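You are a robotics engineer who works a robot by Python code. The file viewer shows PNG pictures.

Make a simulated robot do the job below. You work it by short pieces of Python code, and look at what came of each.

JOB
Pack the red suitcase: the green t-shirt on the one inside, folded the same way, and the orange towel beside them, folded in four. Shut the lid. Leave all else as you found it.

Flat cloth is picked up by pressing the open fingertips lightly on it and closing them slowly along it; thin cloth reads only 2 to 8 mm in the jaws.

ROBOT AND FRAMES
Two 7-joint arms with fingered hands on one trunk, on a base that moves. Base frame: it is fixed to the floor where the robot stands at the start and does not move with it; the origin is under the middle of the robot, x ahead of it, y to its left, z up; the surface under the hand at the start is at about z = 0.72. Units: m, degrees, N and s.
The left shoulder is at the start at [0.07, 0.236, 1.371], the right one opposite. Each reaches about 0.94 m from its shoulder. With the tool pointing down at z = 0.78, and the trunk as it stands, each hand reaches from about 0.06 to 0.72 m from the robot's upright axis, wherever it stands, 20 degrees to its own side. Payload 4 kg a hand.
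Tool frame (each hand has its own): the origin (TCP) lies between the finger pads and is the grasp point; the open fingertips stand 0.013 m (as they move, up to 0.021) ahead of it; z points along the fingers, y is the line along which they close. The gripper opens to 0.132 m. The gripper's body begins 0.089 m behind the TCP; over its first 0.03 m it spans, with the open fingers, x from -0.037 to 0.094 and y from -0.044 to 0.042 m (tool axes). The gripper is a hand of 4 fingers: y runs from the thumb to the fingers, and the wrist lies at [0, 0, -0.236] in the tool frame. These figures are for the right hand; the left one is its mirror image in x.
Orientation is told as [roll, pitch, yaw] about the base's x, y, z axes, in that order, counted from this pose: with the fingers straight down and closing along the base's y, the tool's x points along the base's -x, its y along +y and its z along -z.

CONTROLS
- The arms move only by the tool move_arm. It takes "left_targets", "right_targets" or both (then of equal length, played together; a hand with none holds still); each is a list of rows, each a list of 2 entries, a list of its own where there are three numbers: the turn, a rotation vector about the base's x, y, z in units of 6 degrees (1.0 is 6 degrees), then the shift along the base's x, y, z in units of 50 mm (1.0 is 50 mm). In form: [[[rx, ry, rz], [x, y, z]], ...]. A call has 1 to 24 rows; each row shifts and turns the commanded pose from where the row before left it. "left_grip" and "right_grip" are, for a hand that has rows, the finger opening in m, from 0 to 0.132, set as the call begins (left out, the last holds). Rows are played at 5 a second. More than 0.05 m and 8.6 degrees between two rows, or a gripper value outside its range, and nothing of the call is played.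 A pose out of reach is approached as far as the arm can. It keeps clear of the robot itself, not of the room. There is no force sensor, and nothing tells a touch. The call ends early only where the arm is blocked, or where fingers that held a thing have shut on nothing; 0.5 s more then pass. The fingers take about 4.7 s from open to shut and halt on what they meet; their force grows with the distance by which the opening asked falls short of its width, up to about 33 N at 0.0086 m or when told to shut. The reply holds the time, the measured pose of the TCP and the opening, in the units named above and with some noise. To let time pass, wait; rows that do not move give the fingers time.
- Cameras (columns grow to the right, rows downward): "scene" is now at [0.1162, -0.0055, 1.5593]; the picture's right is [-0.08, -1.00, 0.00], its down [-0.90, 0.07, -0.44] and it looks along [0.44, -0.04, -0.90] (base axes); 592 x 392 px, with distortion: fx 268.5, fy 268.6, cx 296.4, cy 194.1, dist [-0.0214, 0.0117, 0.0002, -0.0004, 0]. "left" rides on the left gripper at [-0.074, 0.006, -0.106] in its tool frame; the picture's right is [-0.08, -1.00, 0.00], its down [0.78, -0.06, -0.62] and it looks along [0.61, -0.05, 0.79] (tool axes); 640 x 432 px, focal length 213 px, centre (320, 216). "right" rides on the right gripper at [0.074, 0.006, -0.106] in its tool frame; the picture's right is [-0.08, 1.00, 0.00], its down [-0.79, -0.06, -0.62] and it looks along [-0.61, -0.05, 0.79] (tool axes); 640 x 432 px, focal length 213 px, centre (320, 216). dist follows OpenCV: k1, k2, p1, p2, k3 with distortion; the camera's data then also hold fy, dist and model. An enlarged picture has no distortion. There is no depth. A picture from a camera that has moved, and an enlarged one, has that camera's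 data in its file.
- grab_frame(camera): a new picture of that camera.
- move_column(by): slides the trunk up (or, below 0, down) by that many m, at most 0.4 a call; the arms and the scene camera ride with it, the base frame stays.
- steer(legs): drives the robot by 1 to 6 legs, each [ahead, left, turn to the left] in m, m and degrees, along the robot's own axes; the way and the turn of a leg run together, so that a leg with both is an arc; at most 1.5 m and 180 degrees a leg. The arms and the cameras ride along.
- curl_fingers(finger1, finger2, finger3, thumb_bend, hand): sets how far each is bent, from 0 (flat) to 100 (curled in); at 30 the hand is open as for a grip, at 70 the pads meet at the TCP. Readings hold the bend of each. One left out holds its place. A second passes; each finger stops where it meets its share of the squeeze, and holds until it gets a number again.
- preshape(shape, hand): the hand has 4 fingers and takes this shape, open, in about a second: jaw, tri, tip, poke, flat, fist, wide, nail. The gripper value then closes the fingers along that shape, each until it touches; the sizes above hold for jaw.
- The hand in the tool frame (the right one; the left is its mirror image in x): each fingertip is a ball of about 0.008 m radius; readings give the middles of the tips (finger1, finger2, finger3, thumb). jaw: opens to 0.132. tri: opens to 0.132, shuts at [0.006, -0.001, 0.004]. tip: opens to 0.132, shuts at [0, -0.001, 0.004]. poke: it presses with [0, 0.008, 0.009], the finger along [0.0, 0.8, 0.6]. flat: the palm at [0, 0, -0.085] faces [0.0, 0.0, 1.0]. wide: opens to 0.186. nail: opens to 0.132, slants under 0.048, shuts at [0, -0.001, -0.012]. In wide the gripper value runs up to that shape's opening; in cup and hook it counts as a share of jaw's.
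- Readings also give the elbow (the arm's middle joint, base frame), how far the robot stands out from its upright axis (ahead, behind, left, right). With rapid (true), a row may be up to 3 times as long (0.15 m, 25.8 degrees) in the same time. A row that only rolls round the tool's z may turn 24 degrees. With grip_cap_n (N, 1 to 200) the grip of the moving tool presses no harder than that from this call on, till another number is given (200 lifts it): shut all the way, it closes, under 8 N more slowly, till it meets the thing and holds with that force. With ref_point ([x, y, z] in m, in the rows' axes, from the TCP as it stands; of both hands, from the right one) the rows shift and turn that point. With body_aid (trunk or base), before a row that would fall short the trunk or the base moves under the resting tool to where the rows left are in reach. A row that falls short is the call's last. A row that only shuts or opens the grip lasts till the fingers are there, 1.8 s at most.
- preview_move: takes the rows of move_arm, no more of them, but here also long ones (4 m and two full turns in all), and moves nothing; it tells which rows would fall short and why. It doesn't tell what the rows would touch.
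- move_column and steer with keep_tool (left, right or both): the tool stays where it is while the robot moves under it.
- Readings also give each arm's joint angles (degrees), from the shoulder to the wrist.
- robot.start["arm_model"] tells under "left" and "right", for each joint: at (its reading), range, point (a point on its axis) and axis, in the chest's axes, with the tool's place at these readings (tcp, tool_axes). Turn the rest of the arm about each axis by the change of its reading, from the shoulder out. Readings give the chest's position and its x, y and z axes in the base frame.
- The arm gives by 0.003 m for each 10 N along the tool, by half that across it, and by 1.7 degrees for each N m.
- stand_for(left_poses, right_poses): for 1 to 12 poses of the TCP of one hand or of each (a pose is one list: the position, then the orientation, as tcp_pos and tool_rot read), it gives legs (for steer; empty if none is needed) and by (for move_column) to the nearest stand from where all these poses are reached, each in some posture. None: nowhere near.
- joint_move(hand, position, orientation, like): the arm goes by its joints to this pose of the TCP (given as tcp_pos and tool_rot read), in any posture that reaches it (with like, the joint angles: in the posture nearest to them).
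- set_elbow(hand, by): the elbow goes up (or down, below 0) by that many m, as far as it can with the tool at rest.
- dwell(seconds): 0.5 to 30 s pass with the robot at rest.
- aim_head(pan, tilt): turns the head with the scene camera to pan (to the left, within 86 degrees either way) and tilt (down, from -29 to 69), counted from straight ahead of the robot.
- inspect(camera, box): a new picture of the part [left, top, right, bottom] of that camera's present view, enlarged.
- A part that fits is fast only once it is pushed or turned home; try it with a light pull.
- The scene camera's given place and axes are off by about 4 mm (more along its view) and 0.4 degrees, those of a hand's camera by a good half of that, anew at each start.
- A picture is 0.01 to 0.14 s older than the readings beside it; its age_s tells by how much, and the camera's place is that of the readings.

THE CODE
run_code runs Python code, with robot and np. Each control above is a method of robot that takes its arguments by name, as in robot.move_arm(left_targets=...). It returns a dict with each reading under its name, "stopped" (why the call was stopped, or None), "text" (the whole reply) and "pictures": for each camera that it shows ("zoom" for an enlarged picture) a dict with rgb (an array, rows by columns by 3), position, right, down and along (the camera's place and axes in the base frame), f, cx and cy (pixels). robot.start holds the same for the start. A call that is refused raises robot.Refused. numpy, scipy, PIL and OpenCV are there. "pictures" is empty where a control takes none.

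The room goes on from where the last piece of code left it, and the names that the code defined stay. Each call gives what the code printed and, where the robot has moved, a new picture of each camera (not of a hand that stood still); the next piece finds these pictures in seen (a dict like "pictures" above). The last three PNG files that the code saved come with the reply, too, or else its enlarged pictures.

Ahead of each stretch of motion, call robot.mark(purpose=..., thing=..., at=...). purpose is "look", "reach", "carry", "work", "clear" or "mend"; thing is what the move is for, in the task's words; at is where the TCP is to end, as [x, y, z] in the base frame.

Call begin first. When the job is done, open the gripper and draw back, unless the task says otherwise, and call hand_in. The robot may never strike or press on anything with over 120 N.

Request:
begin()

```text
The code runs in /workdir/runs/start0.
t: 0.0
left_tcp_pos: [0.4709, 0.1237, 0.8813]
left_tool_rot: [-0.1, -0.3, 0.1]
left_gripper_width: 0.1318
left_shape: jaw
left_bend: [30.0, 30.0, 30.0, 30.0]
left_fingertips: [[-0.023, 0.0738, 0.0041], [-0.0005, 0.0736, 0.0053], [0.0231, 0.0735, 0.0048], [0.0, -0.0757, 0.0047]]
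left_joint angles: [6.6, 2.3, -21.3, 104.1, 13.4, -109.5, 98.4]
left_elbow: [0.1392, 0.238, 1.029]
right_tcp_pos: [0.4682, -0.2498, 0.9066]
right_tool_rot: [-0.2, -0.2, 0.2]
right_gripper_width: 0.1319
right_shape: jaw
right_bend: [30.0, 30.0, 30.0, 30.0]
right_fingertips: [[0.023, 0.0737, 0.0054], [-0.0005, 0.0735, 0.0054], [-0.0227, 0.0734, 0.0051], [0.0, -0.0747, 0.0035]]
right_joint angles: [4.1, -2.7, 5.5, 110.2, -8.2, -113.9, -88.1]
right_elbow: [0.126, -0.2219, 1.0271]
trunk travel left (down, up): [-0.85, 0.09]
robot x, y, heading: [-0.0011, -0.0006, 0.1]
stands out: [0.57, 0.29, 0.3, 0.34]
chest position: [0.0036, -0.0003, 1.3706]
chest axes: [[1.0, 0.0, -0.0024], [0.0, 1.0, 0.0002], [0.0024, -0.0002, 1.0]]
head pan, tilt: [-4.7, 63.9]
at 0 s; pictures: scene, right, left
```

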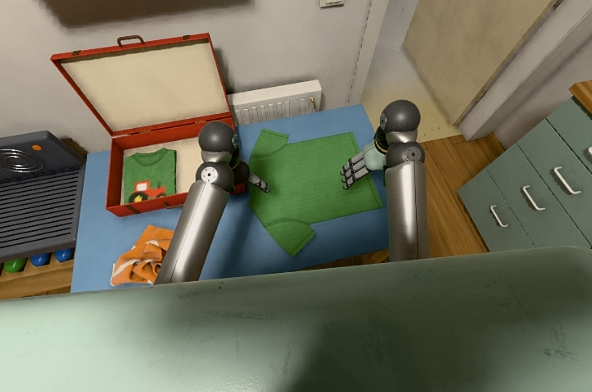

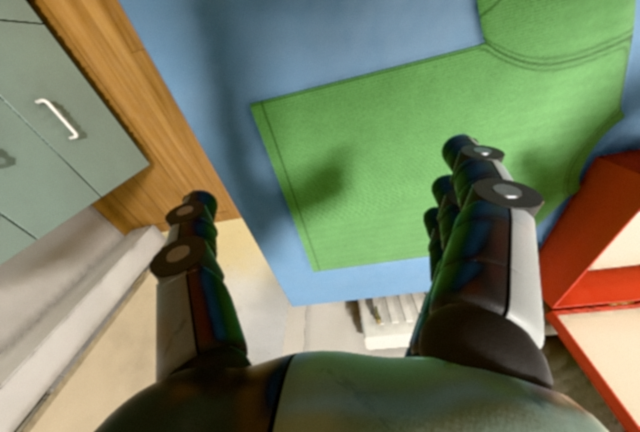

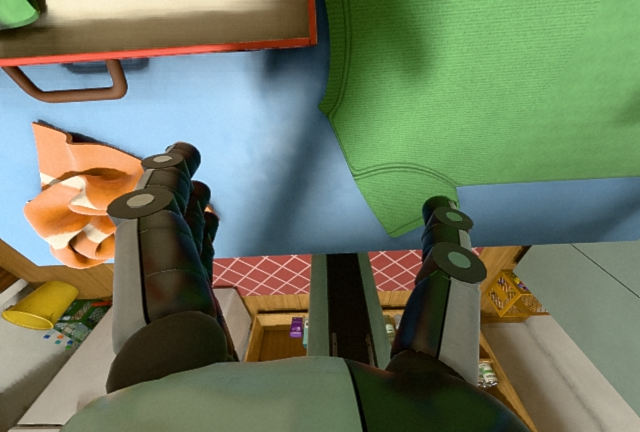

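```python
import numpy as np, cv2, json
from PIL import Image
print(robot.start.keys())
for k,v in robot.start['pictures'].items():
    print(k,{a:(b if a!='rgb' else b.shape) for a,b in v.items()})
print(robot.start['arm_model'])
r=robot.inspect(camera='scene',box=[90,110,250,230])
print(r['text'])
z=r['pictures']['zoom']; print({a:(b if a!='rgb' else b.shape) for a,b in z.items()})
Image.fromarray(z['rgb']).save('z1.png'); Z1=z
r=robot.inspect(camera='scene',box=[230,100,410,270]); Z2=r['pictures']['zoom']; Image.fromarray(Z2['rgb']).save('z2.png')
r=robot.inspect(camera='scene',box=[70,200,210,300]); Z3=r['pictures']['zoom']; Image.fromarray(Z3['rgb']).save('z3.png')
```

```text
dict_keys(['stopped', 'text', 't', 'left_tcp_pos', 'left_tool_rot', 'left_gripper_width', 'left_shape', 'left_bend', 'left_fingertips', 'left_joint angles', 'left_elbow', 'right_tcp_pos', 'right_tool_rot', 'right_gripper_width', 'right_shape', 'right_bend', 'right_fingertips', 'right_joint angles', 'right_elbow', 'trunk travel left (down, up)', 'robot x, y, heading', 'stands out', 'chest position', 'chest axes', 'head pan, tilt', 'pictures', 'arm_model'])
scene {'position': array([ 0.1162, -0.0055,  1.5593]), 'right': array([-0.0827, -0.9966,  0.    ]), 'down': array([-0.8961,  0.0743, -0.4376]), 'along': array([ 0.4361, -0.0362, -0.8992]), 'f': 268.5, 'cx': 296.4, 'cy': 194.1, 'fy': 268.6, 'dist': array([-0.0214,  0.0117,  0.0002, -0.0004,  0.    ]), 'model': 'radial', 'age_s': 0.127, 'rgb': (392, 592, 3)}
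right {'position': array([ 0.3946, -0.2435,  1.012 ]), 'right': array([ 0.0732,  0.9973, -0.0031]), 'down': array([ 0.7827, -0.0556,  0.6199]), 'along': array([ 0.6181, -0.0478, -0.7847]), 'f': 213.4, 'cx': 320.0, 'cy': 216.0, 'age_s': 0.125, 'rgb': (432, 640, 3)}
left {'position': array([0.5445, 0.1289, 0.9875]), 'right': array([ 0.0795, -0.9968,  0.0017]), 'down': array([-0.7885, -0.0619,  0.6119]), 'along': array([-0.6099, -0.05  , -0.7909]), 'f': 213.4, 'cx': 320.0, 'cy': 216.0, 'age_s': 0.095, 'rgb': (432, 640, 3)}
{'left': {'at': [6.61, 2.28, -21.31, 104.08, 13.39, -109.47, 98.43], 'range': [[-66.0, 170.0], [-23.0, 147.0], [-147.0, 147.0], [2.0, 144.0], [-84.0, 84.0], [-115.0, 115.0], [-172.0, 172.0]], 'point': [[0.0666, 0.1625, 0.0004], [0.0666, 0.2358, 0.0004], [0.0789, 0.2399, -0.103], [0.1366, 0.2381, -0.3413], [0.3911, 0.1352, -0.2773], [0.464, 0.1245, -0.2503], [0.4646, 0.1244, -0.3053]], 'axis': [[0.0, -1.0, 0.0002], [0.9931, 0.0, 0.1176], [-0.1175, -0.0395, 0.9923], [-0.3565, -0.9309, -0.0793], [-0.3394, 0.0499, 0.9393], [-0.1452, -0.9894, 0.0001], [-0.0103, 0.0017, 0.9999]], 'slides': [False, False, False, False, False, False, False], 'tcp': [0.4664, 0.1241, -0.4867], 'tool_axes': [[-0.9999, -0.0014, -0.0103], [-0.0014, 1.0, -0.0017], [0.0103, -0.0017, -0.9999]]}, 'right': {'at': [4.1, -2.74, 5.53, 110.2, -8.17, -113.89, -88.06], 'range': [[-66.0, 170.0], [-23.0, 147.0], [-147.0, 147.0], [2.0, 144.0], [-84.0, 84.0], [-115.0, 115.0], [-172.0, 172.0]], 'point': [[0.0666, -0.162, 0.0005], [0.0666, -0.2352, 0.0005], [0.0743, -0.2303, -0.1033], [0.1235, -0.2217, -0.3434], [0.3903, -0.2513, -0.2575], [0.4618, -0.2485, -0.2251], [0.4622, -0.2487, -0.2801]], 'axis': [[0.0, -1.0, 0.0002], [-0.9973, 0.0, -0.0739], [0.0738, 0.0476, -0.9961], [-0.0926, -0.9942, -0.0544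], [0.4121, 0.0114, -0.9111], [0.0372, -0.9993, 0.0043], [0.0081, -0.004, -1.0]], 'slides': [False, False, False, False, False, False, False], 'tcp': [0.4637, -0.2494, -0.4614], 'tool_axes': [[-1.0, -0.0033, -0.0081], [-0.0033, 1.0, -0.004], [0.0081, -0.004, -1.0]]}}
3.25 times; it has an f, cx and cy of its own
{'position': array([ 0.1162, -0.0055,  1.5593]), 'right': array([-0.0827, -0.9966,  0.    ]), 'down': array([-0.8961,  0.0743, -0.4376]), 'along': array([ 0.4361, -0.0362, -0.8992]), 'f': 871.3, 'cx': 708.9, 'cy': 275.1, 'age_s': 0.127, 'rgb': (393, 592, 3)}
at 0 s; pictures: z1.png, z2.png, z3.png
```

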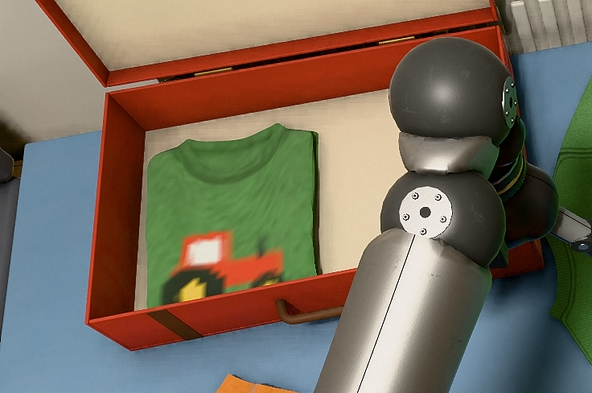

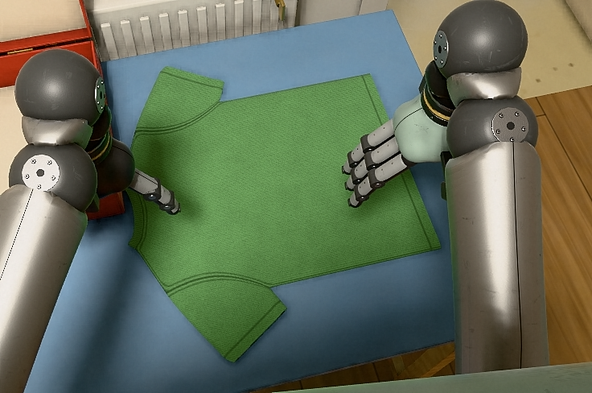

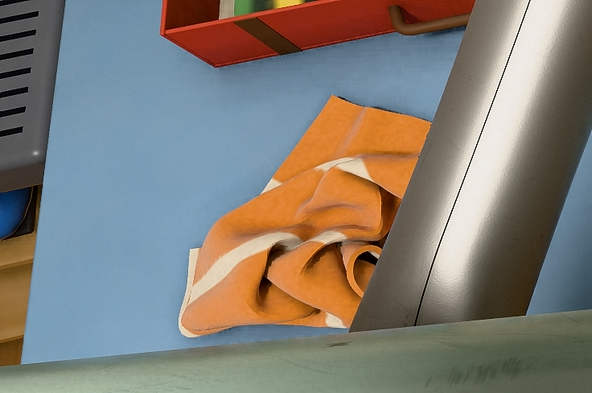

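```python
def ray(p,u,v):
    if p.get('dist') is not None and 'dist' in p:
        K=np.array([[p['f'],0,p['cx']],[0,p.get('fy',p['f']),p['cy']],[0,0,1]])
        x,y=cv2.undistortPoints(np.array([[[u,v]]],float),K,np.array(p['dist']))[0,0]
    else:
        x=(u-p['cx'])/p['f']; y=(v-p['cy'])/p['f']
    d=np.array(p['along'])+x*np.array(p['right'])+y*np.array(p['down'])
    return np.array(p['position']),d/np.linalg.norm(d)
def onz(p,u,v,z=0.72):
    o,d=ray(p,u,v); return o+d*(z-o[2])/d[2]
def proj(p,P):
    P=np.atleast_2d(P)-np.array(p['position'])
    c=np.stack([P@p['right'],P@p['down'],P@p['along']],1)
    x=c[:,0]/c[:,2]; y=c[:,1]/c[:,2]
    if 'dist' in p and p['dist'] is not None:
        k1,k2,p1,p2,k3=p['dist']; r2=x*x+y*y; q=1+k1*r2+k2*r2**2+k3*r2**3
        x,y=x*q+2*p1*x*y+p2*(r2+2*x*x), y*q+p1*(r2+2*y*y)+2*p2*x*y
    uv=np.stack([x*p['f']+p['cx'],y*p.get('fy',p['f'])+p['cy']],1)
    uv[c[:,2]<=0]=-1e4
    return uv
def tri(obs):
    A=np.zeros((3,3));b=np.zeros(3)
    rs=[ray(*o) for o in obs]
    for o,d in rs:
        M=np.eye(3)-np.outer(d,d);A+=M;b+=M@o
    P=np.linalg.solve(A,b)
    return P,[float(np.linalg.norm(np.cross(P-o,d))) for o,d in rs]
def ortho(p,x0,x1,y0,y1,z=0.72,s=1000,grid=0.05,name=None):
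    xs=np.arange(x1,x0,-1/s); ys=np.arange(y1,y0,-1/s)
    X,Y=np.meshgrid(xs,ys,indexing='ij')
    uv=proj(p,np.stack([X.ravel(),Y.ravel(),np.full(X.size,z)],1)).astype(np.float32)
    im=cv2.remap(np.ascontiguousarray(p['rgb']),uv[:,0].reshape(X.shape),uv[:,1].reshape(X.shape),cv2.INTER_CUBIC)
    if grid:
        ov=im.copy()
        for x in np.arange(np.ceil(x0/grid)*grid,x1,grid):
            r=int(round((x1-x)*s)); cv2.line(ov,(0,r),(im.shape[1],r),(255,255,255),1)
        for y in np.arange(np.ceil(y0/grid)*grid,y1,grid):
            c=int(round((y1-y)*s)); cv2.line(ov,(c,0),(c,im.shape[0]),(255,255,255),1)
        im=cv2.addWeighted(im,0.75,ov,0.25,0)
        for x in np.arange(np.ceil(x0/grid)*grid,x1,grid):
            r=int(round((x1-x)*s)); cv2.putText(im,'%.2f'%x,(0,r),0,0.35,(255,255,0),1)
        for y in np.arange(np.ceil(y0/grid)*grid,y1,grid):
            c=int(round((y1-y)*s)); cv2.putText(im,'%.2f'%y,(c-14,10),0,0.35,(255,255,0),1)
    if name: Image.fromarray(im).save(name)
    return im
np.set_printoptions(precision=4,suppress=True)
S0=robot.start['pictures']
ortho(S0['scene'],0.15,0.95,-0.45,0.85,name='o1.png',s=900)
for n,(u,v) in dict(sl_far1=(165,67),sl_far2=(224,82),pit_far=(219,101),hem_far=(371,73),hem_near=(440,248),pit_near=(272,287),sl_n2=(287,308),sl_n1=(232,364),sh_n=(166,293),neck_n=(128,245),sh_f=(135,135),tabcorner=(393,11)).items():
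    print(n,onz(Z2,u,v))
print(tri([(Z2,371,73),(S0['right'],314,270)]))
print(tri([(Z2,440,248),(S0['right'],250,104)]))
print(tri([(Z2,272,287),(S0['right'],484,43),(S0['left'],458,186)]))
print(tri([(Z2,232,364),(S0['left'],391,237)]))
print(tri([(Z2,128,245),(S0['left'],319,106)]))
print(tri([(Z2,393,11),(S0['right'],290,305)]))
r=robot.inspect(camera='scene',box=[112,138,202,214]); Z4=r['pictures']['zoom']; Image.fromarray(Z4['rgb']).resize((1184,int(Z4['rgb'].shape[0]*1184/Z4['rgb'].shape[1])),Image.LANCZOS).save('z4.png')
r=robot.inspect(camera='left',box=[0,100,240,280]); Z5=r['pictures']['zoom']; Image.fromarray(Z5['rgb']).save('z5.png')
```

```text
sl_far1 [0.8202 0.0674 0.72  ]
sl_far2 [ 0.7798 -0.0313  0.72  ]
pit_far [ 0.7412 -0.0202  0.72  ]
hem_far [ 0.7781 -0.2829  0.72  ]
hem_near [ 0.4487 -0.3279  0.72  ]
pit_near [ 0.4088 -0.0741  0.72  ]
sl_n2 [ 0.3759 -0.092   0.72  ]
sl_n1 [ 0.3037 -0.0086  0.72  ]
sh_n [0.4123 0.0777 0.72  ]
neck_n [0.4916 0.1316 0.72  ]
sh_f [0.6851 0.1198 0.72  ]
tabcorner [ 0.914  -0.3471  0.72  ]
(array([ 0.7864, -0.2866,  0.7097]), [0.00024428276259984093, 0.00024428276259989053])
(array([ 0.4409, -0.3251,  0.7376]), [0.00389854522173451, 0.003898545221734533])
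(array([ 0.4069, -0.0748,  0.7253]), [0.0010655781180281265, 0.0035774038649143552, 0.003935219403748488])
(array([ 0.3039, -0.0102,  0.7225]), [0.0017823536562017277, 0.0017823536562017175])
(array([0.4938, 0.1288, 0.7171]), [0.00334290022869724, 0.003342900228697206])
(array([ 0.9245, -0.3575,  0.7114]), [0.006317793978267997, 0.006317793978268157])
at 0 s; pictures: o1.png, z4.png, z5.png
```

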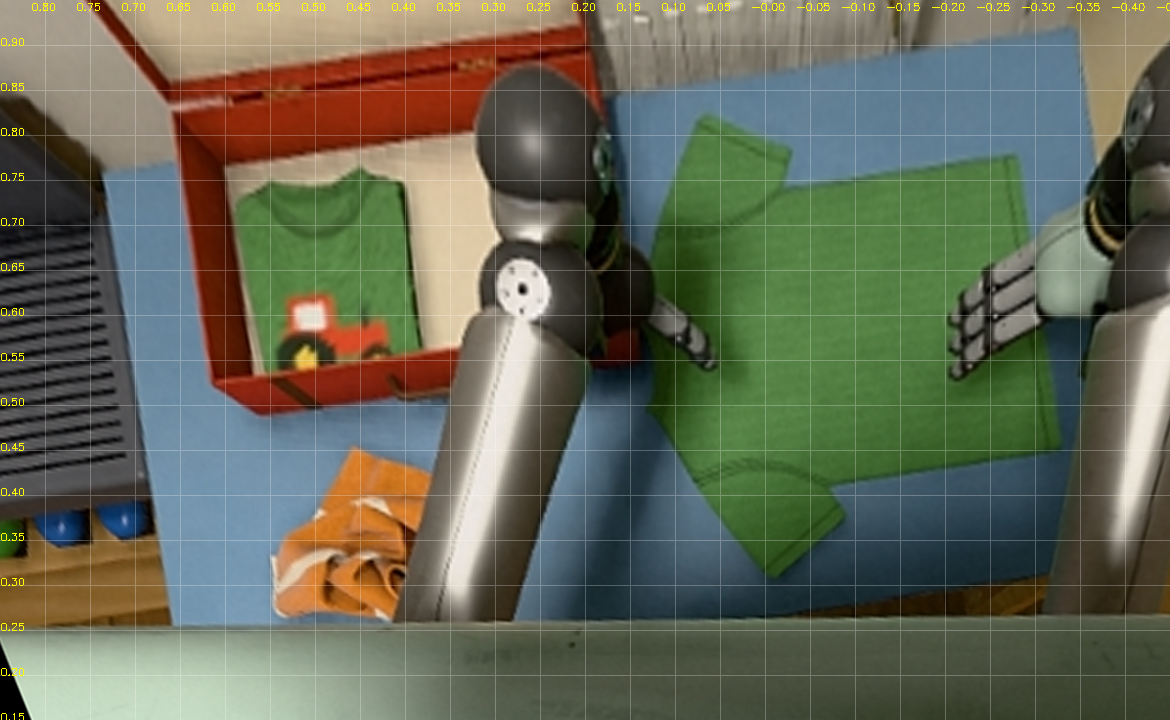

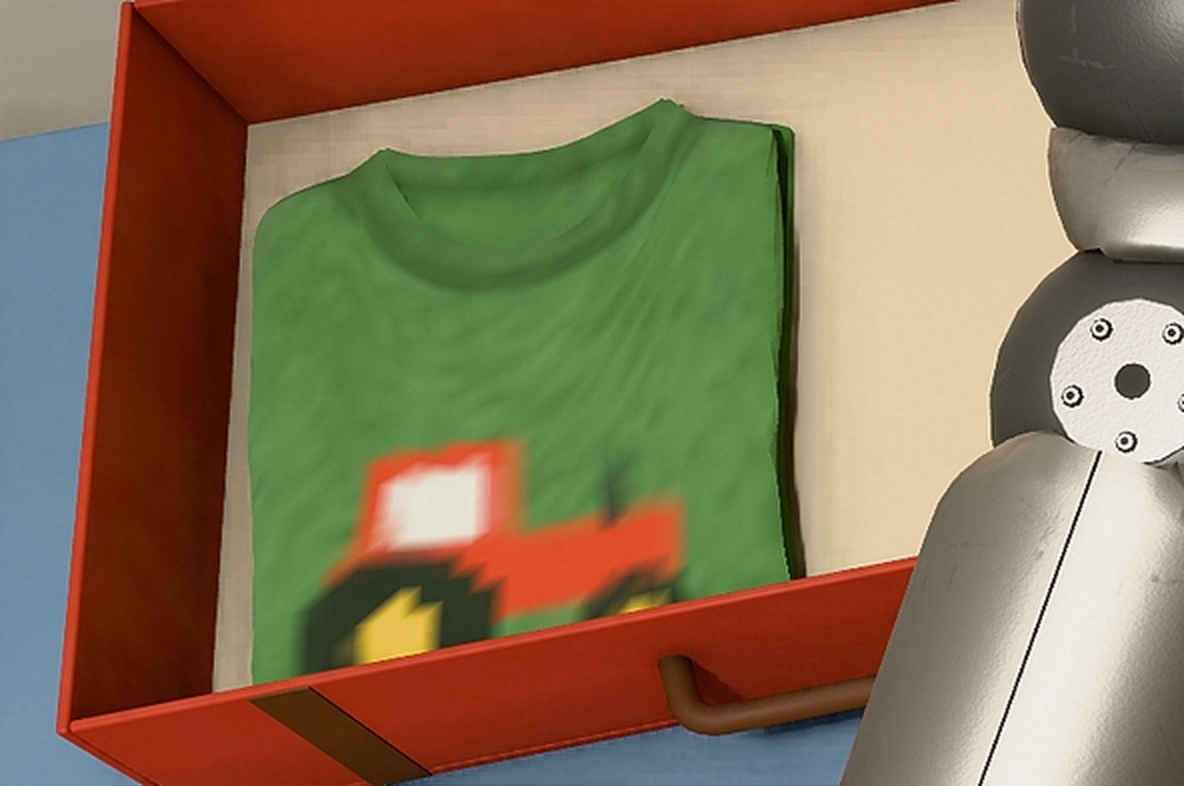

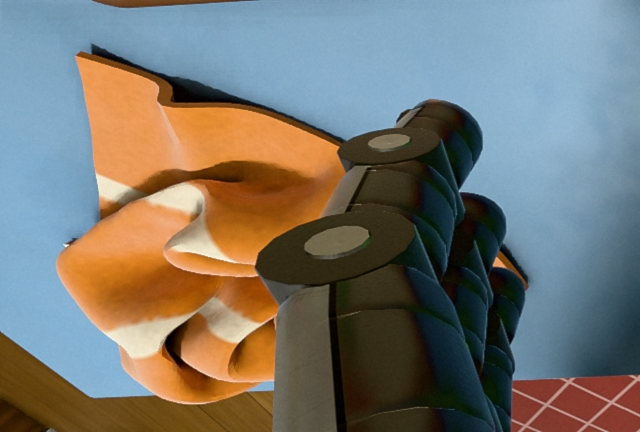

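```python
r=robot.inspect(camera='left',box=[260,0,500,160]); Z6=r['pictures']['zoom']; Image.fromarray(Z6['rgb']).save('z6.png')
r=robot.inspect(camera='scene',box=[40,20,250,160]); Z7=r['pictures']['zoom']; Image.fromarray(Z7['rgb']).resize((1184,2*Z7['rgb'].shape[0]),Image.LANCZOS).save('z7.png')
r=robot.inspect(camera='scene',box=[270,200,450,290]); Z8=r['pictures']['zoom']; 
r=robot.inspect(camera='left',box=[180,220,540,432]); Z9=r['pictures']['zoom']; 
a=Z8['rgb'];b=Z9['rgb']; W=max(a.shape[1],b.shape[1])
im=np.zeros((a.shape[0]+b.shape[0],W,3),np.uint8); im[:a.shape[0],:a.shape[1]]=np.clip(255*(a/255)**0.6,0,255); im[a.shape[0]:,:b.shape[1]]=b
Image.fromarray(im).save('z8.png')
```

```text
at 0 s; pictures: z6.png, z7.png, z8.png
```

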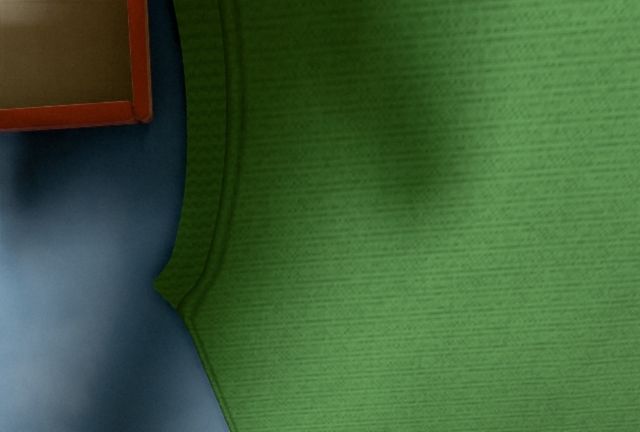

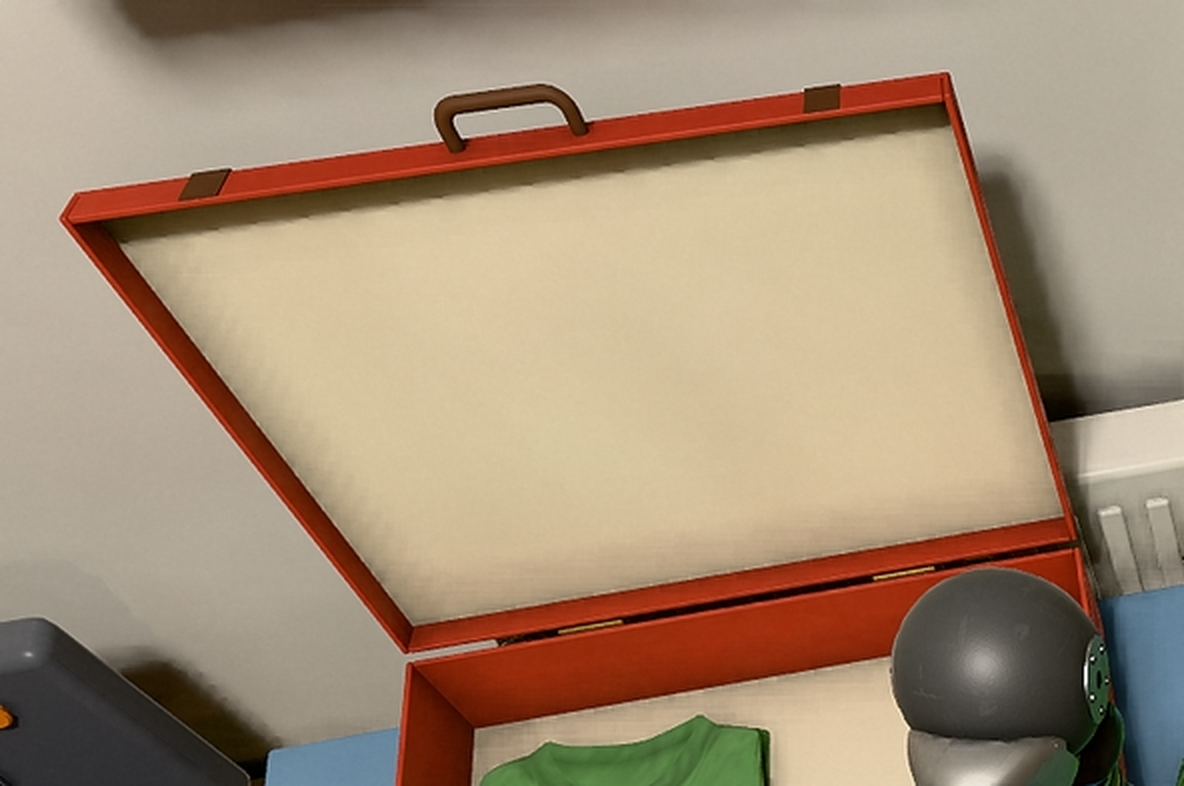

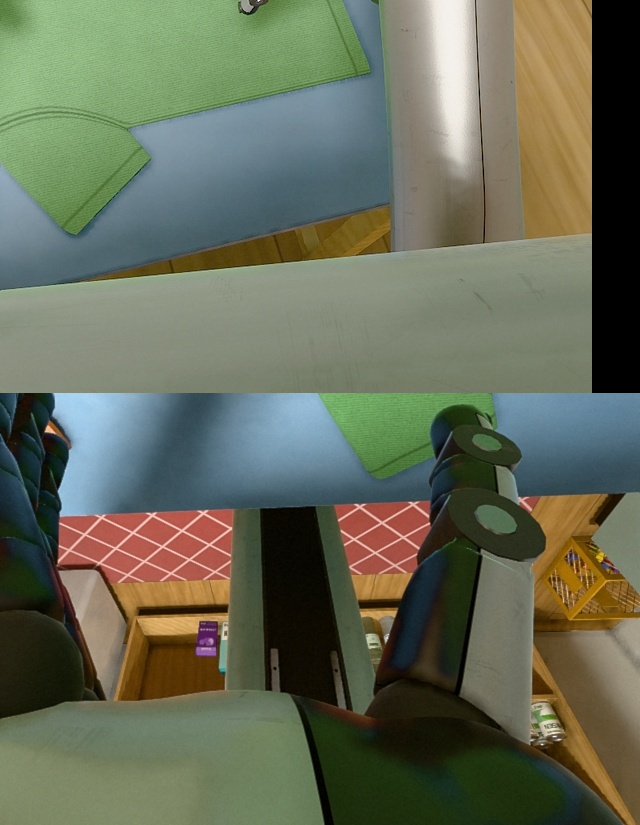

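```python
TH=np.radians(8.1)
def toT(P): 
    P=np.array(P,float); c,s=np.cos(TH),np.sin(TH)
    return np.array([c*P[0]+s*P[1],-s*P[0]+c*P[1],P[2]])
def toB(P):
    P=np.array(P,float); c,s=np.cos(TH),np.sin(TH)
    return np.array([c*P[0]-s*P[1],s*P[0]+c*P[1],P[2]])
b=onz(Z1,132,350); print('bottom near left',b,toT(b))
b2=onz(Z1,543,269); print('bottom near right',b2,toT(b2))
for h in [0.79,0.80,0.81,0.82]:
    print(h,[toT(onz(Z1,u,v,h)) for u,v in [(86,322),(106,92),(500,27)]], toT(onz(Z6,151,122,h)))
print('inner floor far-left',toT(onz(Z4,248/2,124/2,0.725)))
for n,(u,v) in dict(shL=(258,215),nL=(386,149),nR=(665,99),shR=(790,127),botR=(800,575),botL=(252,685),collar=(490,288)).items():
    print(n,toT(onz(Z4,u/2,v/2,0.74)))
for n,(u,v) in dict(fl=(25,144),).items(): print(n,toT(onz(Z1,u,v)))
print(toT(onz(Z3,22,360)),toT(onz(Z2,393,11)),toT(onz(Z2,452,341)),toT(onz(Z2,272,391)))
print('left cam edge',toT(onz(S0['left'],215,256)),toT(onz(S0['left'],640,240)))
# lid top corners: intersect with vertical plane Y'=const
def onplane(p,u,v,n,d):
    o,r=ray(p,u,v); n=np.array(n); return o+r*(d-n@o)/(n@r)
nY=toB([0,1,0]); nX=toB([1,0,0])
print(toT(onplane(Z7,62/2,218/2,nY,toT(b)[1])),toT(onplane(Z7,77/2,193/2,nY,toT(b)[1])),toT(onplane(Z7,408/2,652/2,nY,toT(b)[1])))
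print('towel',toT(onz(Z3,333,96)),toT(onz(Z3,183,335)),toT(onz(Z3,191,249)),toT(onz(Z5,78,54)),toT(onz(Z5,528,287)),toT(onz(Z5,350,148)))
print('sample in left cam',toT(onz(S0['left'],38,18,0.735)),toT(onz(S0['left'],0,30,0.735)))
```

```text
bottom near left [0.4869 0.559  0.72  ] [0.5608 0.4848 0.72  ]
bottom near right [0.5453 0.1378 0.72  ] [0.5592 0.0596 0.72  ]
0.79 [array([0.5631, 0.4872, 0.79  ]), array([0.843 , 0.4884, 0.79  ]), array([0.8389, 0.0572, 0.79  ])] [0.5603 0.0528 0.79  ]
0.8 [array([0.5573, 0.4805, 0.8   ]), array([0.8336, 0.4818, 0.8   ]), array([0.8294, 0.0562, 0.8   ])] [0.5601 0.0527 0.8   ]
0.81 [array([0.5514, 0.4739, 0.81  ]), array([0.8241, 0.4751, 0.81  ]), array([0.82  , 0.0552, 0.81  ])] [0.56   0.0526 0.81  ]
0.82 [array([0.5456, 0.4673, 0.82  ]), array([0.8146, 0.4685, 0.82  ]), array([0.8106, 0.0541, 0.82  ])] [0.5598 0.0525 0.82  ]
inner floor far-left [0.8363 0.483  0.725 ]
shL [0.7821 0.4684 0.74  ]
nL [0.8011 0.4252 0.74  ]
nR [0.8012 0.3276 0.74  ]
shR [0.7787 0.2839 0.74  ]
botR [0.5953 0.2861 0.74  ]
botL [0.5944 0.4608 0.74  ]
collar [0.7328 0.3879 0.74  ]
fl [0.8525 0.6207 0.72  ]
[0.3471 0.6143 0.72  ] [ 0.856  -0.4724  0.72  ] [ 0.2629 -0.3539  0.72  ] [ 0.2526 -0.0954  0.72  ]
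left cam edge [0.2694 0.263  0.72  ] [ 0.2627 -0.4899  0.72  ]
[0.8915 0.4848 1.0708] [0.9155 0.4848 1.0669] [0.845  0.4848 0.7956]
towel [0.5115 0.3872 0.72  ] [0.3388 0.4967 0.72  ] [0.4051 0.4953 0.72  ] [0.5114 0.3935 0.72  ] [0.3535 0.2237 0.72  ] [0.4558 0.2874 0.72  ]
sample in left cam [0.5949 0.2938 0.735 ] [0.5895 0.3344 0.735 ]
at 0 s; pictures: none, as the robot has not moved
```

```python
from scipy.spatial.transform import Rotation as Rot, Slerp
from scipy.interpolate import CubicSpline, PchipInterpolator
def RT(yaw=0,pitch=0,roll=0):
    "orientation given in the table frame"
    return Rot.from_euler('z',TH)*Rot.from_euler('xyz',[roll,pitch,yaw],degrees=True)
def PT(x,y,z,yaw=0,pitch=0,roll=0): return (toB([x,y,z]),RT(yaw,pitch,roll))
def pl(p): return [float(v) for v in list(p[0])+list(p[1].as_euler('xyz',degrees=True))]
CMD={}; LAST=robot.start
def meas(h,r=None):
    r=r or LAST
    return (np.array(r[h+'_tcp_pos']),Rot.from_euler('xyz',r[h+'_tool_rot'],degrees=True))
def sync(hs=('left','right')):
    for h in hs: CMD[h]=meas(h)
sync()
def rows_of(start,poses):
    out=[];p0,R0=start
    for p,R in poses:
        out.append([[float(v) for v in np.degrees((R*R0.inv()).as_rotvec())/6],[float(v) for v in (p-p0)/0.05]]); p0,R0=p,R
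    return out
def curve(start,wps,n,ease=True):
    "smooth path through waypoints, n samples"
    ps=[start]+list(wps)
    P=np.array([p[0] for p in ps]); Rs=Rot.concatenate([p[1] for p in ps])
    d=[max(np.linalg.norm(P[i+1]-P[i]),np.degrees((Rs[i+1]*Rs[i].inv()).magnitude())*0.005,1e-5) for i in range(len(P)-1)]
    s=np.r_[0,np.cumsum(d)]; s/=s[-1]
    t=np.arange(1,n+1)/n
    if ease: t=0.5*t+0.5*(0.5-0.5*np.cos(np.pi*t))
    t=np.clip(t,0,1)
    f=PchipInterpolator(s,P); sl=Slerp(s,Rs)
    return [(f(a),sl(a)) for a in t]
def need(start,wps,v=0.04,w=7.5):
    for n in range(1,200):
        rs=np.array(rows_of(start,curve(start,wps,n)))
        if np.linalg.norm(rs[:,1],axis=1).max()*0.05<=v and np.linalg.norm(rs[:,0],axis=1).max()*6<=w: return n
def show(r=None):
    r=r or LAST
    print('t',r['t'],'stopped',r['stopped'],'base',r['robot x, y, heading'],'chest z',r['chest position'][2])
    for h in ('left','right'):
        p,R=meas(h,r); e=(Rot.from_euler('z',-TH)*R).as_euler('xyz',degrees=True)
        print(' ',h,'T',toT(p),'rpy',e.round(1),'err mm',((p-CMD[h][0])*1000).round(1),'w',r[h+'_gripper_width'],'bend',r[h+'_bend'],'q',r[h+'_joint angles'])
def tips(h,r=None):
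    r=r or LAST
    p,R=meas(h,r); M=R.as_matrix()@np.diag([-1,1,-1])
    return np.array([toT(p+M@np.array(t)) for t in r[h+'_fingertips']])
def play(L=None,R=None,lg=None,rg=None,quiet=False,**kw):
    "L, R: lists of poses, one per row"
    global LAST
    n=len(L or R); i=0
    while i<n:
        m=n-i if n-i<=24 else min(24,(n-i+1)//2)
        a=dict(kw)
        if L: 
            a['left_targets']=rows_of(CMD['left'],L[i:i+m])
            if lg is not None and i==0: a['left_grip']=lg
        if R: 
            a['right_targets']=rows_of(CMD['right'],R[i:i+m])
            if rg is not None and i==0: a['right_grip']=rg
        LAST=robot.move_arm(**a)
        if L: CMD['left']=L[i+m-1]
        if R: CMD['right']=R[i+m-1]
        i+=m
        if LAST['stopped']:
            print(LAST['text']); break
    if not quiet: show()
    return LAST
def go(L=None,R=None,n=None,v=0.04,**kw):
    if n is None: n=max(need(CMD['left'],L,v) if L else 1,need(CMD['right'],R,v) if R else 1)
    return play(curve(CMD['left'],L,n) if L else None,curve(CMD['right'],R,n) if R else None,**kw)
def prev(L=None,R=None):
    a={}
    if L: a['left_targets']=rows_of(CMD['left'],L)
    if R: a['right_targets']=rows_of(CMD['right'],R)
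    r=robot.preview_move(**a); print(r['text']); return r
L=[PT(0.335,-0.08,0.78,33),PT(0.335,-0.08,0.735,33),PT(0.473,-0.08,0.86,0),PT(0.611,-0.08,0.745,-33)]
R=[PT(0.41,-0.355,0.78),PT(0.41,-0.355,0.735),PT(0.473,-0.355,0.79),PT(0.536,-0.355,0.745)]
r=prev(L,R); print([k for k in r])
r=robot.stand_for(left_poses=[pl(p) for p in L],right_poses=[pl(p) for p in R]); print(r['text'])
L2=[PT(0.79,-0.078,0.735,-33),PT(0.515,-0.078,0.745,33)]
R2=[PT(0.718,-0.355,0.735),PT(0.588,-0.355,0.745)]
r=robot.stand_for(left_poses=[pl(p) for p in L2],right_poses=[pl(p) for p in R2]); print(r['text'])
r=robot.stand_for(left_poses=[pl(p) for p in L+L2],right_poses=[pl(p) for p in R+R2]); print(r['text'])
```

```text
left hand would fall short: row 4 (row 4: the arm would meet the robot's body; short by 0.164 m and 30.0 degrees; another posture of the arm reaches the last pose; with body_aid the robot looks for a place from which the rows are in reach)
left fingertips at the last pose, as now bent (base frame): [[0.667, 0.064, 0.741], [0.646, 0.074, 0.741], [0.625, 0.084, 0.741], [0.583, -0.062, 0.742]]
right fingertips at the last pose, as now bent (base frame): [[0.547, -0.206, 0.741], [0.569, -0.202, 0.741], [0.592, -0.199, 0.741], [0.59, -0.35, 0.742]]
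['stopped', 'text', 'left hand would fall short', 'left fingertips at the last pose, as now bent (base frame)', 'right fingertips at the last pose, as now bent (base frame)', 'pictures']
legs: [[0.075, 0.0, 0.0]]
by: -0.2
legs: [[0.075, -0.075, 0.0]]
by: -0.4
legs: [[0.075, -0.075, 0.0]]
by: -0.5
at 0 s; pictures: scene
```

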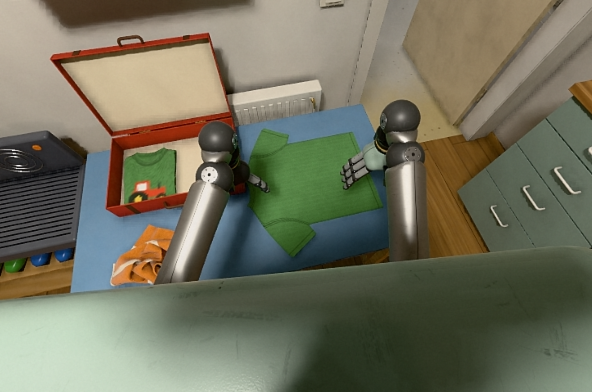

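```python
def prev_at(x,y,hd,by,L=None,R=None,pr=True):
    "stand x,y in base frame, heading deg, trunk shift from now"
    bx,by0,bh=LAST['robot x, y, heading']
    Q=Rot.from_euler('z',bh-hd,degrees=True)
    def tf(p): return (Q.apply(p[0]-np.array([x,y,0]))+np.array([bx,by0,-by]),Q*p[1])
    a={}
    if L: a['left_targets']=rows_of(CMD['left'],[tf(p) for p in L])
    if R: a['right_targets']=rows_of(CMD['right'],[tf(p) for p in R])
    r=robot.preview_move(**a)
    t=' | '.join(l[:170] for l in r['text'].split('\n') if 'fingertips' not in l)
    if pr: print((round(x,3),round(y,3),hd,by),t)
    return t
for by in (-0.1,-0.15,-0.2):
    prev_at(0,0,0,by,L,R)
for by in (-0.1,-0.15,-0.2):
    prev_at(0,-0.05,0,by,L,R)
print()
for x,y,hd,by in [(0.1,-0.04,0,-0.2),(0.13,-0.04,0,-0.2),(0.13,-0.04,0,-0.15),(0.16,-0.04,0,-0.15),(0.1,-0.04,0,-0.3),(0.13,-0.02,-8,-0.2),(0.1,-0.02,-8,-0.2)]:
    prev_at(x,y,hd,by,[PT(0.5,-0.078,0.80,-33)]+L2,[PT(0.55,-0.355,0.8)]+R2)
r=robot.inspect(camera='scene',box=[325,235,400,280]); Za=r['pictures']['zoom']; Image.fromarray(np.clip(255*(Za['rgb']/160)**0.7,0,255).astype(np.uint8)).save('za.png')
```

```text
(0, 0, 0, -0.1) left hand would fall short: row 3, 4 (row 3: joint 6 at its end (1 is at the shoulder); short by 0.046 m and 8.0 degrees; another posture of the arm reaches the last pose
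(0, 0, 0, -0.15) left hand would fall short: row 1, 3, 4 (row 1: joint 6 at its end (1 is at the shoulder); short by 0.071 m and 14.0 degrees; another posture of the arm reaches the last  | right hand would fall short: row 1, 3 (row 1: joint 6 at its end (1 is at the shoulder); short by 0.031 m and 5.0 degrees; another posture of the arm reaches the last pos
(0, 0, 0, -0.2) left hand would fall short: row 1, 2, 3, 4 (row 1: joint 6 at its end (1 is at the shoulder); short by 0.147 m and 27.0 degrees; another posture of the arm reaches the la | right hand would fall short: row 1, 2, 3, 4 (row 1: joint 6 at its end (1 is at the shoulder); short by 0.075 m and 7.0 degrees; another posture of the arm reaches the la
(0, -0.05, 0, -0.1) left hand would fall short: row 3 (row 3: joint 6 at its end (1 is at the shoulder); short by 0.063 m and 11.0 degrees; another posture of the arm reaches the last pose; 
(0, -0.05, 0, -0.15) left hand would fall short: row 1, 3, 4 (row 1: joint 6 at its end (1 is at the shoulder); short by 0.064 m and 15.0 degrees; another posture of the arm reaches the last  | right hand would fall short: row 1, 3 (row 1: joint 6 at its end (1 is at the shoulder); short by 0.017 m and 5.0 degrees; another posture of the arm reaches the last pos
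(0, -0.05, 0, -0.2) left hand would fall short: row 1, 2, 3, 4 (row 1: joint 6 at its end (1 is at the shoulder); short by 0.13 m and 28.0 degrees; another posture of the arm reaches the las | right hand would fall short: row 1, 2, 3, 4 (row 1: joint 6 at its end (1 is at the shoulder); short by 0.066 m and 7.0 degrees; another posture of the arm reaches the la

(0.1, -0.04, 0, -0.2) left hand would fall short: row 1, 2, 3 (row 1: joint 6 at its end (1 is at the shoulder); short by 0.113 m and 17.0 degrees; another posture of the arm reaches the last  | right hand would fall short: row 1, 2, 3 (row 1: joint 6 at its end (1 is at the shoulder); short by 0.088 m and 7.0 degrees; another posture of the arm reaches the last 
(0.13, -0.04, 0, -0.2) left hand would fall short: row 1, 2, 3 (row 1: joint 6 at its end (1 is at the shoulder); short by 0.125 m and 17.0 degrees; another posture of the arm reaches the last  | right hand would fall short: row 1, 2, 3 (row 1: joint 6 at its end (1 is at the shoulder); short by 0.085 m and 7.0 degrees; another posture of the arm reaches the last 
(0.13, -0.04, 0, -0.15) left hand would fall short: row 1, 2 (row 1: joint 6 at its end (1 is at the shoulder); short by 0.076 m and 12.0 degrees; another posture of the arm reaches the last pos | right hand would fall short: row 1, 2 (row 1: joint 6 at its end (1 is at the shoulder); short by 0.037 m and 6.0 degrees; another posture of the arm reaches the last pos
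(0.16, -0.04, 0, -0.15) left hand would fall short: row 1, 2 (row 1: joint 6 at its end (1 is at the shoulder); short by 0.09 m and 13.0 degrees; another posture of the arm reaches the last pose | right hand would fall short: row 1, 2 (row 1: joint 6 at its end (1 is at the shoulder); short by 0.046 m and 6.0 degrees; another posture of the arm reaches the last pos
(0.1, -0.04, 0, -0.3) left hand would fall short: row 1, 2, 3 (row 1: joint 6 at its end (1 is at the shoulder); short by 0.204 m and 21.0 degrees; another posture of the arm reaches the last  | right hand would fall short: row 1, 2, 3 (row 1: joint 6 at its end (1 is at the shoulder); short by 0.186 m and 7.0 degrees; another posture of the arm reaches the last 
(0.13, -0.02, -8, -0.2) left hand would fall short: row 1, 2, 3 (row 1: joint 6 at its end (1 is at the shoulder); short by 0.119 m and 12.0 degrees; another posture of the arm reaches the last  | right hand would fall short: row 1, 2, 3 (row 1: joint 6 at its end (1 is at the shoulder); short by 0.103 m and 14.0 degrees; another posture of the arm reaches the last
(0.1, -0.02, -8, -0.2) left hand would fall short: row 1, 2, 3 (row 1: joint 6 at its end (1 is at the shoulder); short by 0.104 m and 12.0 degrees; another posture of the arm reaches the last  | right hand would fall short: row 1, 2 (row 1: joint 6 at its end (1 is at the shoulder); short by 0.113 m and 14.0 degrees; another posture of the arm reaches the last po
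at 0 s; pictures: scene, za.png
```

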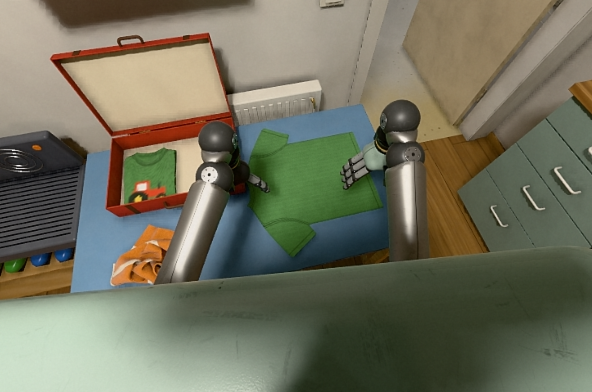

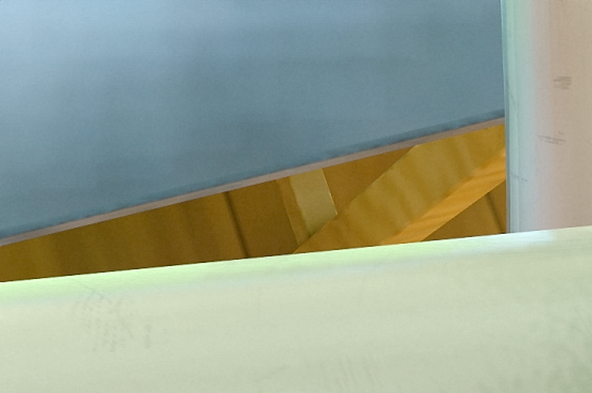

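```python
for n,(u,v) in dict(ni1=(375,246),ni2=(505,146),fi1=(296,251),fi2=(418,144),no1=(420,241),no2=(506,178)).items():
    print(n,[toT(onplane(Za,u,v,nX,X)).round(3) for X in (0.28,0.30,0.34)])
from scipy.optimize import least_squares
AM=robot.start['arm_model']
def fk(h,q):
    m=AM[h]; R=np.eye(3); t=np.zeros(3); pts=[]
    for i in range(7):
        a=np.array(m['axis'][i]); a=a/np.linalg.norm(a); p=np.array(m['point'][i])
        pts.append(R@p+t)
        Ri=cv2.Rodrigues(a*np.radians(q[i]-m['at'][i]))[0]
        t=R@(p-Ri@p)+t; R=R@Ri
    return R@np.array(m['tcp'])+t, R@np.array(m['tool_axes']).T, pts
R0=np.diag([-1.,1,-1])
def ik(h,pose,stand,cz=1.3706,q0=None,marg=3):
    x,y,hd=stand; Q=Rot.from_euler('z',-hd,degrees=True)
    p=Q.apply(pose[0]-np.array([x,y,0]))-np.array([0.0036,0,cz]); M=(Q*pose[1]).as_matrix()@R0
    rg=np.array(AM[h]['range']); lo=rg[:,0]+marg; hi=rg[:,1]-marg
    lo[3]=12
    if h=='left': lo[1]=-8
    else: lo[1]=-8
    q0=np.clip(np.array(q0 if q0 is not None else AM[h]['at'],float),lo+.1,hi-.1)
    def f(q):
        a,B,_=fk(h,q)
        return np.r_[(a-p)*1000,np.degrees(Rot.from_matrix(B@M.T).as_rotvec())*3,(q-q0)*0.005]
    s=least_squares(f,q0,bounds=(lo,hi),max_nfev=60)
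    e=f(s.x); return s.x,np.linalg.norm(e[:3]),np.linalg.norm(e[3:6])/3
def chk(h,poses,stand,cz):
    q=None
    for p in poses:
        q,e,a=ik(h,p,stand,cz,q); print('  ',h,toT(p[0]),q.round(0),round(e,1),round(a,1),'elbow',fk(h,q)[2][3].round(2))
for cz in (1.32,1.27):
    print(cz); chk('left',L,(0,0,0),cz); chk('right',R,(0,0,0),cz)
for st,cz in [((0.13,-0.03,0),1.27),((0.16,-0.03,0),1.30)]:
    print(st,cz); chk('left',L2,st,cz); chk('right',R2,st,cz)
```

```text
ni1 [array([ 0.28 , -0.418,  0.314]), array([ 0.3  , -0.466,  0.164]), array([ 0.34 , -0.562, -0.136])]
ni2 [array([ 0.28 , -0.421,  0.549]), array([ 0.3  , -0.47 ,  0.427]), array([ 0.34 , -0.566,  0.183])]
fi1 [array([ 0.28 , -0.357,  0.368]), array([ 0.3  , -0.398,  0.225]), array([ 0.34 , -0.479, -0.063])]
fi2 [array([ 0.28 , -0.36 ,  0.608]), array([ 0.3  , -0.401,  0.493]), array([ 0.34 , -0.482,  0.264])]
no1 [array([ 0.28 , -0.453,  0.291]), array([ 0.3  , -0.505,  0.137]), array([ 0.34 , -0.609, -0.169])]
no2 [array([ 0.28 , -0.454,  0.451]), array([ 0.3  , -0.507,  0.317]), array([ 0.34 , -0.611,  0.05 ])]
1.32
   left [ 0.335 -0.08   0.78 ] [   6.    4.  -57.  102.   34. -103.  155.] 0.0 0.0 elbow [ 0.12  0.24 -0.34]
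   left [ 0.335 -0.08   0.735] [  2.   2. -54.  95.  33. -95. 152.] 0.0 0.0 elbow [ 0.1   0.22 -0.35]
   left [ 0.473 -0.08   0.86 ] [  17.   -5.  -37.   93.   17. -111.  119.] 0.0 0.0 elbow [ 0.19  0.18 -0.32]
   left [ 0.611 -0.08   0.745] [ 48.  -8. -32.  28. -49. -65. 139.] 2.1 1.2 elbow [ 0.34  0.17 -0.21]
   right [ 0.41  -0.355  0.78 ] [   1.   -2.   13.  101.  -12. -102.  -99.] 0.0 0.0 elbow [ 0.1  -0.23 -0.35]
   right [ 0.41  -0.355  0.735] [  0.  -1.  12.  95. -12. -95. -98.] 0.0 0.0 elbow [ 0.1  -0.24 -0.35]
   right [ 0.473 -0.355  0.79 ] [  11.   -0.   10.   91.  -11. -102.  -97.] 0.0 0.0 elbow [ 0.16 -0.24 -0.34]
   right [ 0.536 -0.355  0.745] [ 21.   2.   6.  70.  -9. -91. -95.] 0.0 0.0 elbow [ 0.22 -0.25 -0.31]
1.27
   left [ 0.335 -0.08   0.78 ] [   8.    5.  -57.  109.   28. -111.  162.] 0.0 0.0 elbow [ 0.13  0.24 -0.34]
   left [ 0.335 -0.08   0.735] [   5.    4.  -55.  103.   28. -104.  159.] 0.0 0.0 elbow [ 0.11  0.24 -0.35]
   left [ 0.473 -0.08   0.86 ] [  14.   -8.  -31.  102.    1. -112.  129.] 10.2 5.9 elbow [ 0.18  0.17 -0.32]
   left [ 0.611 -0.08   0.745] [ 51.  -8. -28.  31. -63. -71. 151.] 0.0 0.0 elbow [ 0.35  0.17 -0.19]
   right [ 0.41  -0.355  0.78 ] [   2.   -3.   14.  108.  -11. -110. -101.] 0.0 0.0 elbow [ 0.11 -0.22 -0.35]
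   right [ 0.41  -0.355  0.735] [   1.   -2.   13.  102.  -11. -103. -100.] 0.0 0.0 elbow [ 0.1  -0.23 -0.35]
   right [ 0.473 -0.355  0.79 ] [  12.   -1.   11.   97.  -10. -110.  -98.] 0.0 0.0 elbow [ 0.17 -0.23 -0.33]
   right [ 0.536 -0.355  0.745] [ 21.   1.   7.  78.  -9. -99. -96.] 0.0 0.0 elbow [ 0.22 -0.25 -0.31]
(0.13, -0.03, 0) 1.27
   left [ 0.79  -0.078  0.735] [ 46.  -8. -13.  34. -27. -80. 106.] 0.0 0.0 elbow [ 0.34  0.18 -0.21]
   left [ 0.515 -0.078  0.745] [ 45.  -8.  16.  12. -51. -95. 169.] 98.7 41.7 elbow [ 0.33  0.2  -0.22]
   right [ 0.718 -0.355  0.735] [ 30.  -0.  -0.  63.  -8. -93. -90.] 0.0 0.0 elbow [ 0.27 -0.23 -0.28]
   right [ 0.588 -0.355  0.745] [   7.   -2.    4.   96.   -9. -103.  -93.] 0.0 0.0 elbow [ 0.14 -0.23 -0.34]
(0.16, -0.03, 0) 1.3
   left [ 0.79  -0.078  0.735] [ 38.  -8. -14.  44. -18. -82.  99.] 0.0 0.0 elbow [ 0.3   0.18 -0.25]
   left [ 0.515 -0.078  0.745] [  -2.    5.  -41.  105.   15. -100.  158.] 0.0 0.0 elbow [ 0.08  0.25 -0.35]
   right [ 0.718 -0.355  0.735] [ 24.  -0.  -0.  66.  -8. -91. -90.] 0.0 0.0 elbow [ 0.24 -0.23 -0.3 ]
   right [ 0.588 -0.355  0.745] [  2.  -1.   4.  97.  -9. -99. -92.] 0.0 0.0 elbow [ 0.11 -0.23 -0.35]
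at 0 s; pictures: none, as the robot has not moved
```

```python
LA=[PT(0.45,0.05,0.84,10),PT(0.335,-0.08,0.78,30),PT(0.335,-0.08,0.738,30),PT(0.40,-0.08,0.82,20),PT(0.473,-0.08,0.86,0),PT(0.611,-0.08,0.745,-33),PT(0.7,-0.08,0.79,-33),PT(0.79,-0.078,0.738,-33),PT(0.653,-0.078,0.86,0),PT(0.515,-0.078,0.745,30)]
RA=[PT(0.45,-0.33,0.84),PT(0.41,-0.355,0.78),PT(0.41,-0.355,0.738),PT(0.44,-0.355,0.77),PT(0.473,-0.355,0.79),PT(0.536,-0.355,0.745),PT(0.65,-0.355,0.79),PT(0.718,-0.355,0.738),PT(0.653,-0.355,0.79),PT(0.588,-0.355,0.745)]
for x,y,hd,by in [(0.16,0,-6,-0.06),(0.18,0,-6,-0.04),(0.16,0.0,-12,-0.06),(0.14,0,-12,-0.08),(0.18,-0.02,-6,-0.04),(0.06,0,-8,-0.04),(0.04,0,-10,-0.04)]:
    prev_at(x,y,hd,by,LA,RA)
```

```text
(0.16, 0, -6, -0.06) left hand would fall short: row 5 (row 5: joint 6 at its end (1 is at the shoulder); short by 0.019 m and 4.0 degrees; another posture of the arm reaches the last pose; w
(0.18, 0, -6, -0.04) every row is in reach
(0.16, 0.0, -12, -0.06) left hand would fall short: row 5 (row 5: joint 6 at its end (1 is at the shoulder); short by 0.014 m and 3.0 degrees; another posture of the arm reaches the last pose; w
(0.14, 0, -12, -0.08) left hand would fall short: row 5, 6, 9 (row 5: joint 6 at its end (1 is at the shoulder); short by 0.055 m and 13.0 degrees; another posture of the arm reaches the last  | right hand would fall short: row 1 (row 1: joint 6 at its end (1 is at the shoulder); short by 0.053 m and 11.0 degrees; another posture of the arm reaches the last pose;
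(0.18, -0.02, -6, -0.04) every row is in reach
(0.06, 0, -8, -0.04) left hand would fall short: row 8 (row 8: the arm is stretched; short by 0.041 m and 0.0 degrees; another posture of the arm reaches the last pose; with body_aid the robo | right hand would fall short: row 8, 9 (row 8: the arm is stretched; short by 0.044 m and 0.0 degrees; another posture of the arm reaches the last pose; with body_aid the 
(0.04, 0, -10, -0.04) left hand would fall short: row 8, 9 (row 8: the arm is stretched; short by 0.051 m and 0.0 degrees; another posture of the arm reaches the last pose; with body_aid the r | right hand would fall short: row 8, 9 (row 8: the arm is stretched; short by 0.07 m and 0.0 degrees; another posture of the arm reaches the last pose; with body_aid the r
at 0 s; pictures: scene
```

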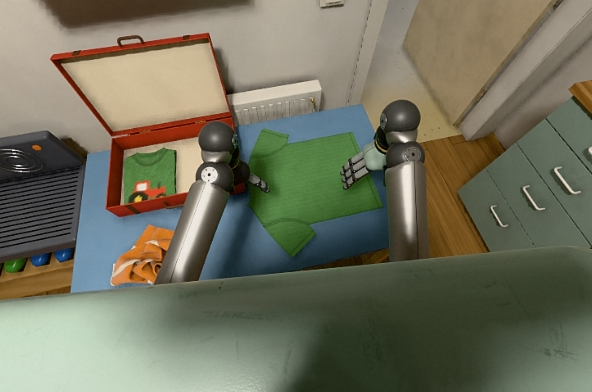

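```python
o,d1=ray(S0['left'],309,330); o,d2=ray(S0['left'],373,330)
k1=d1[1]/d1[0];k2=d2[1]/d2[0]; dx=-2*o[1]/(k1+k2); print('column front x',o[0]+dx,'half width',o[1]+k1*dx)
robot.mark(purpose='reach',thing='green t-shirt, near sleeve and hem corner',at=[float(v) for v in toB([0.335,-0.08,0.74])])
t0=LAST['t']
LAST=robot.steer(legs=[[0.06,0,-8]]); sync(); show()
LAST=robot.move_column(by=-0.04); sync(); show()
go(L=[PT(0.335,-0.08,0.775,30)],R=[PT(0.411,-0.352,0.775)],lg=0.042,rg=0.042,n=12)
print(LAST['left_fingertips'],LAST['right_fingertips'],LAST['stands out'])
```

```text
column front x -0.17657683305420724 half width 0.10682928625164433
t 1.6 stopped None base [0.0593, -0.008, -8.5] chest z 1.3705
  left T [ 0.5462 -0.0272  0.8816] rpy [ -0.1  -0.2 -16.3] err mm [0. 0. 0.] w 0.1318 bend [30.0, 30.0, 30.0, 30.0] q [6.6, 2.3, -21.3, 104.2, 13.4, -109.6, 98.5]
  right T [ 0.438  -0.3846  0.9065] rpy [ -0.2  -0.1 -16.2] err mm [0. 0. 0.] w 0.1319 bend [30.0, 30.0, 30.0, 30.0] q [4.1, -2.8, 5.6, 110.3, -8.2, -114.0, -88.1]
t 2.8 stopped None base [0.0591, -0.0079, -8.5] chest z 1.3307
  left T [ 0.5458 -0.0272  0.8425] rpy [ -0.   -0.3 -16.3] err mm [0. 0. 0.] w 0.1318 bend [30.0, 30.0, 30.0, 30.0] q [6.7, 2.2, -21.2, 104.0, 13.1, -109.6, 98.6]
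  right T [ 0.4376 -0.3846  0.8675] rpy [ -0.2  -0.2 -16.2] err mm [0. 0. 0.] w 0.1319 bend [30.0, 30.0, 30.0, 30.0] q [4.2, -2.8, 5.6, 110.2, -8.1, -114.1, -88.2]
t 6.3 stopped None base [0.0591, -0.0079, -8.5] chest z 1.3308
  left T [ 0.3339 -0.0802  0.775 ] rpy [-0.3  0.  29.7] err mm [-1.  -0.3  0. ] w 0.0427 bend [58.0, 58.0, 58.0, 57.0] q [-2.0, 14.3, -59.5, 112.0, 33.0, -99.8, 163.9]
  right T [ 0.4104 -0.3518  0.775 ] rpy [-0.1  0.3 -0.2] err mm [-0.6  0.1  0. ] w 0.0416 bend [57.0, 57.0, 57.0, 58.0] q [-4.2, -2.6, 3.4, 104.1, -14.5, -100.2, -95.6]
[[-0.0231, 0.0293, 0.0049], [0.001, 0.0286, 0.0045], [0.0229, 0.0288, 0.0046], [-0.0008, -0.031, 0.0033]] [[0.0229, 0.0293, 0.0043], [-0.0004, 0.0295, 0.0054], [-0.0235, 0.0294, 0.0046], [0.0008, -0.0299, 0.0041]] [0.48, 0.29, 0.37, 0.3]
at 6 s; pictures: scene, right, left
```

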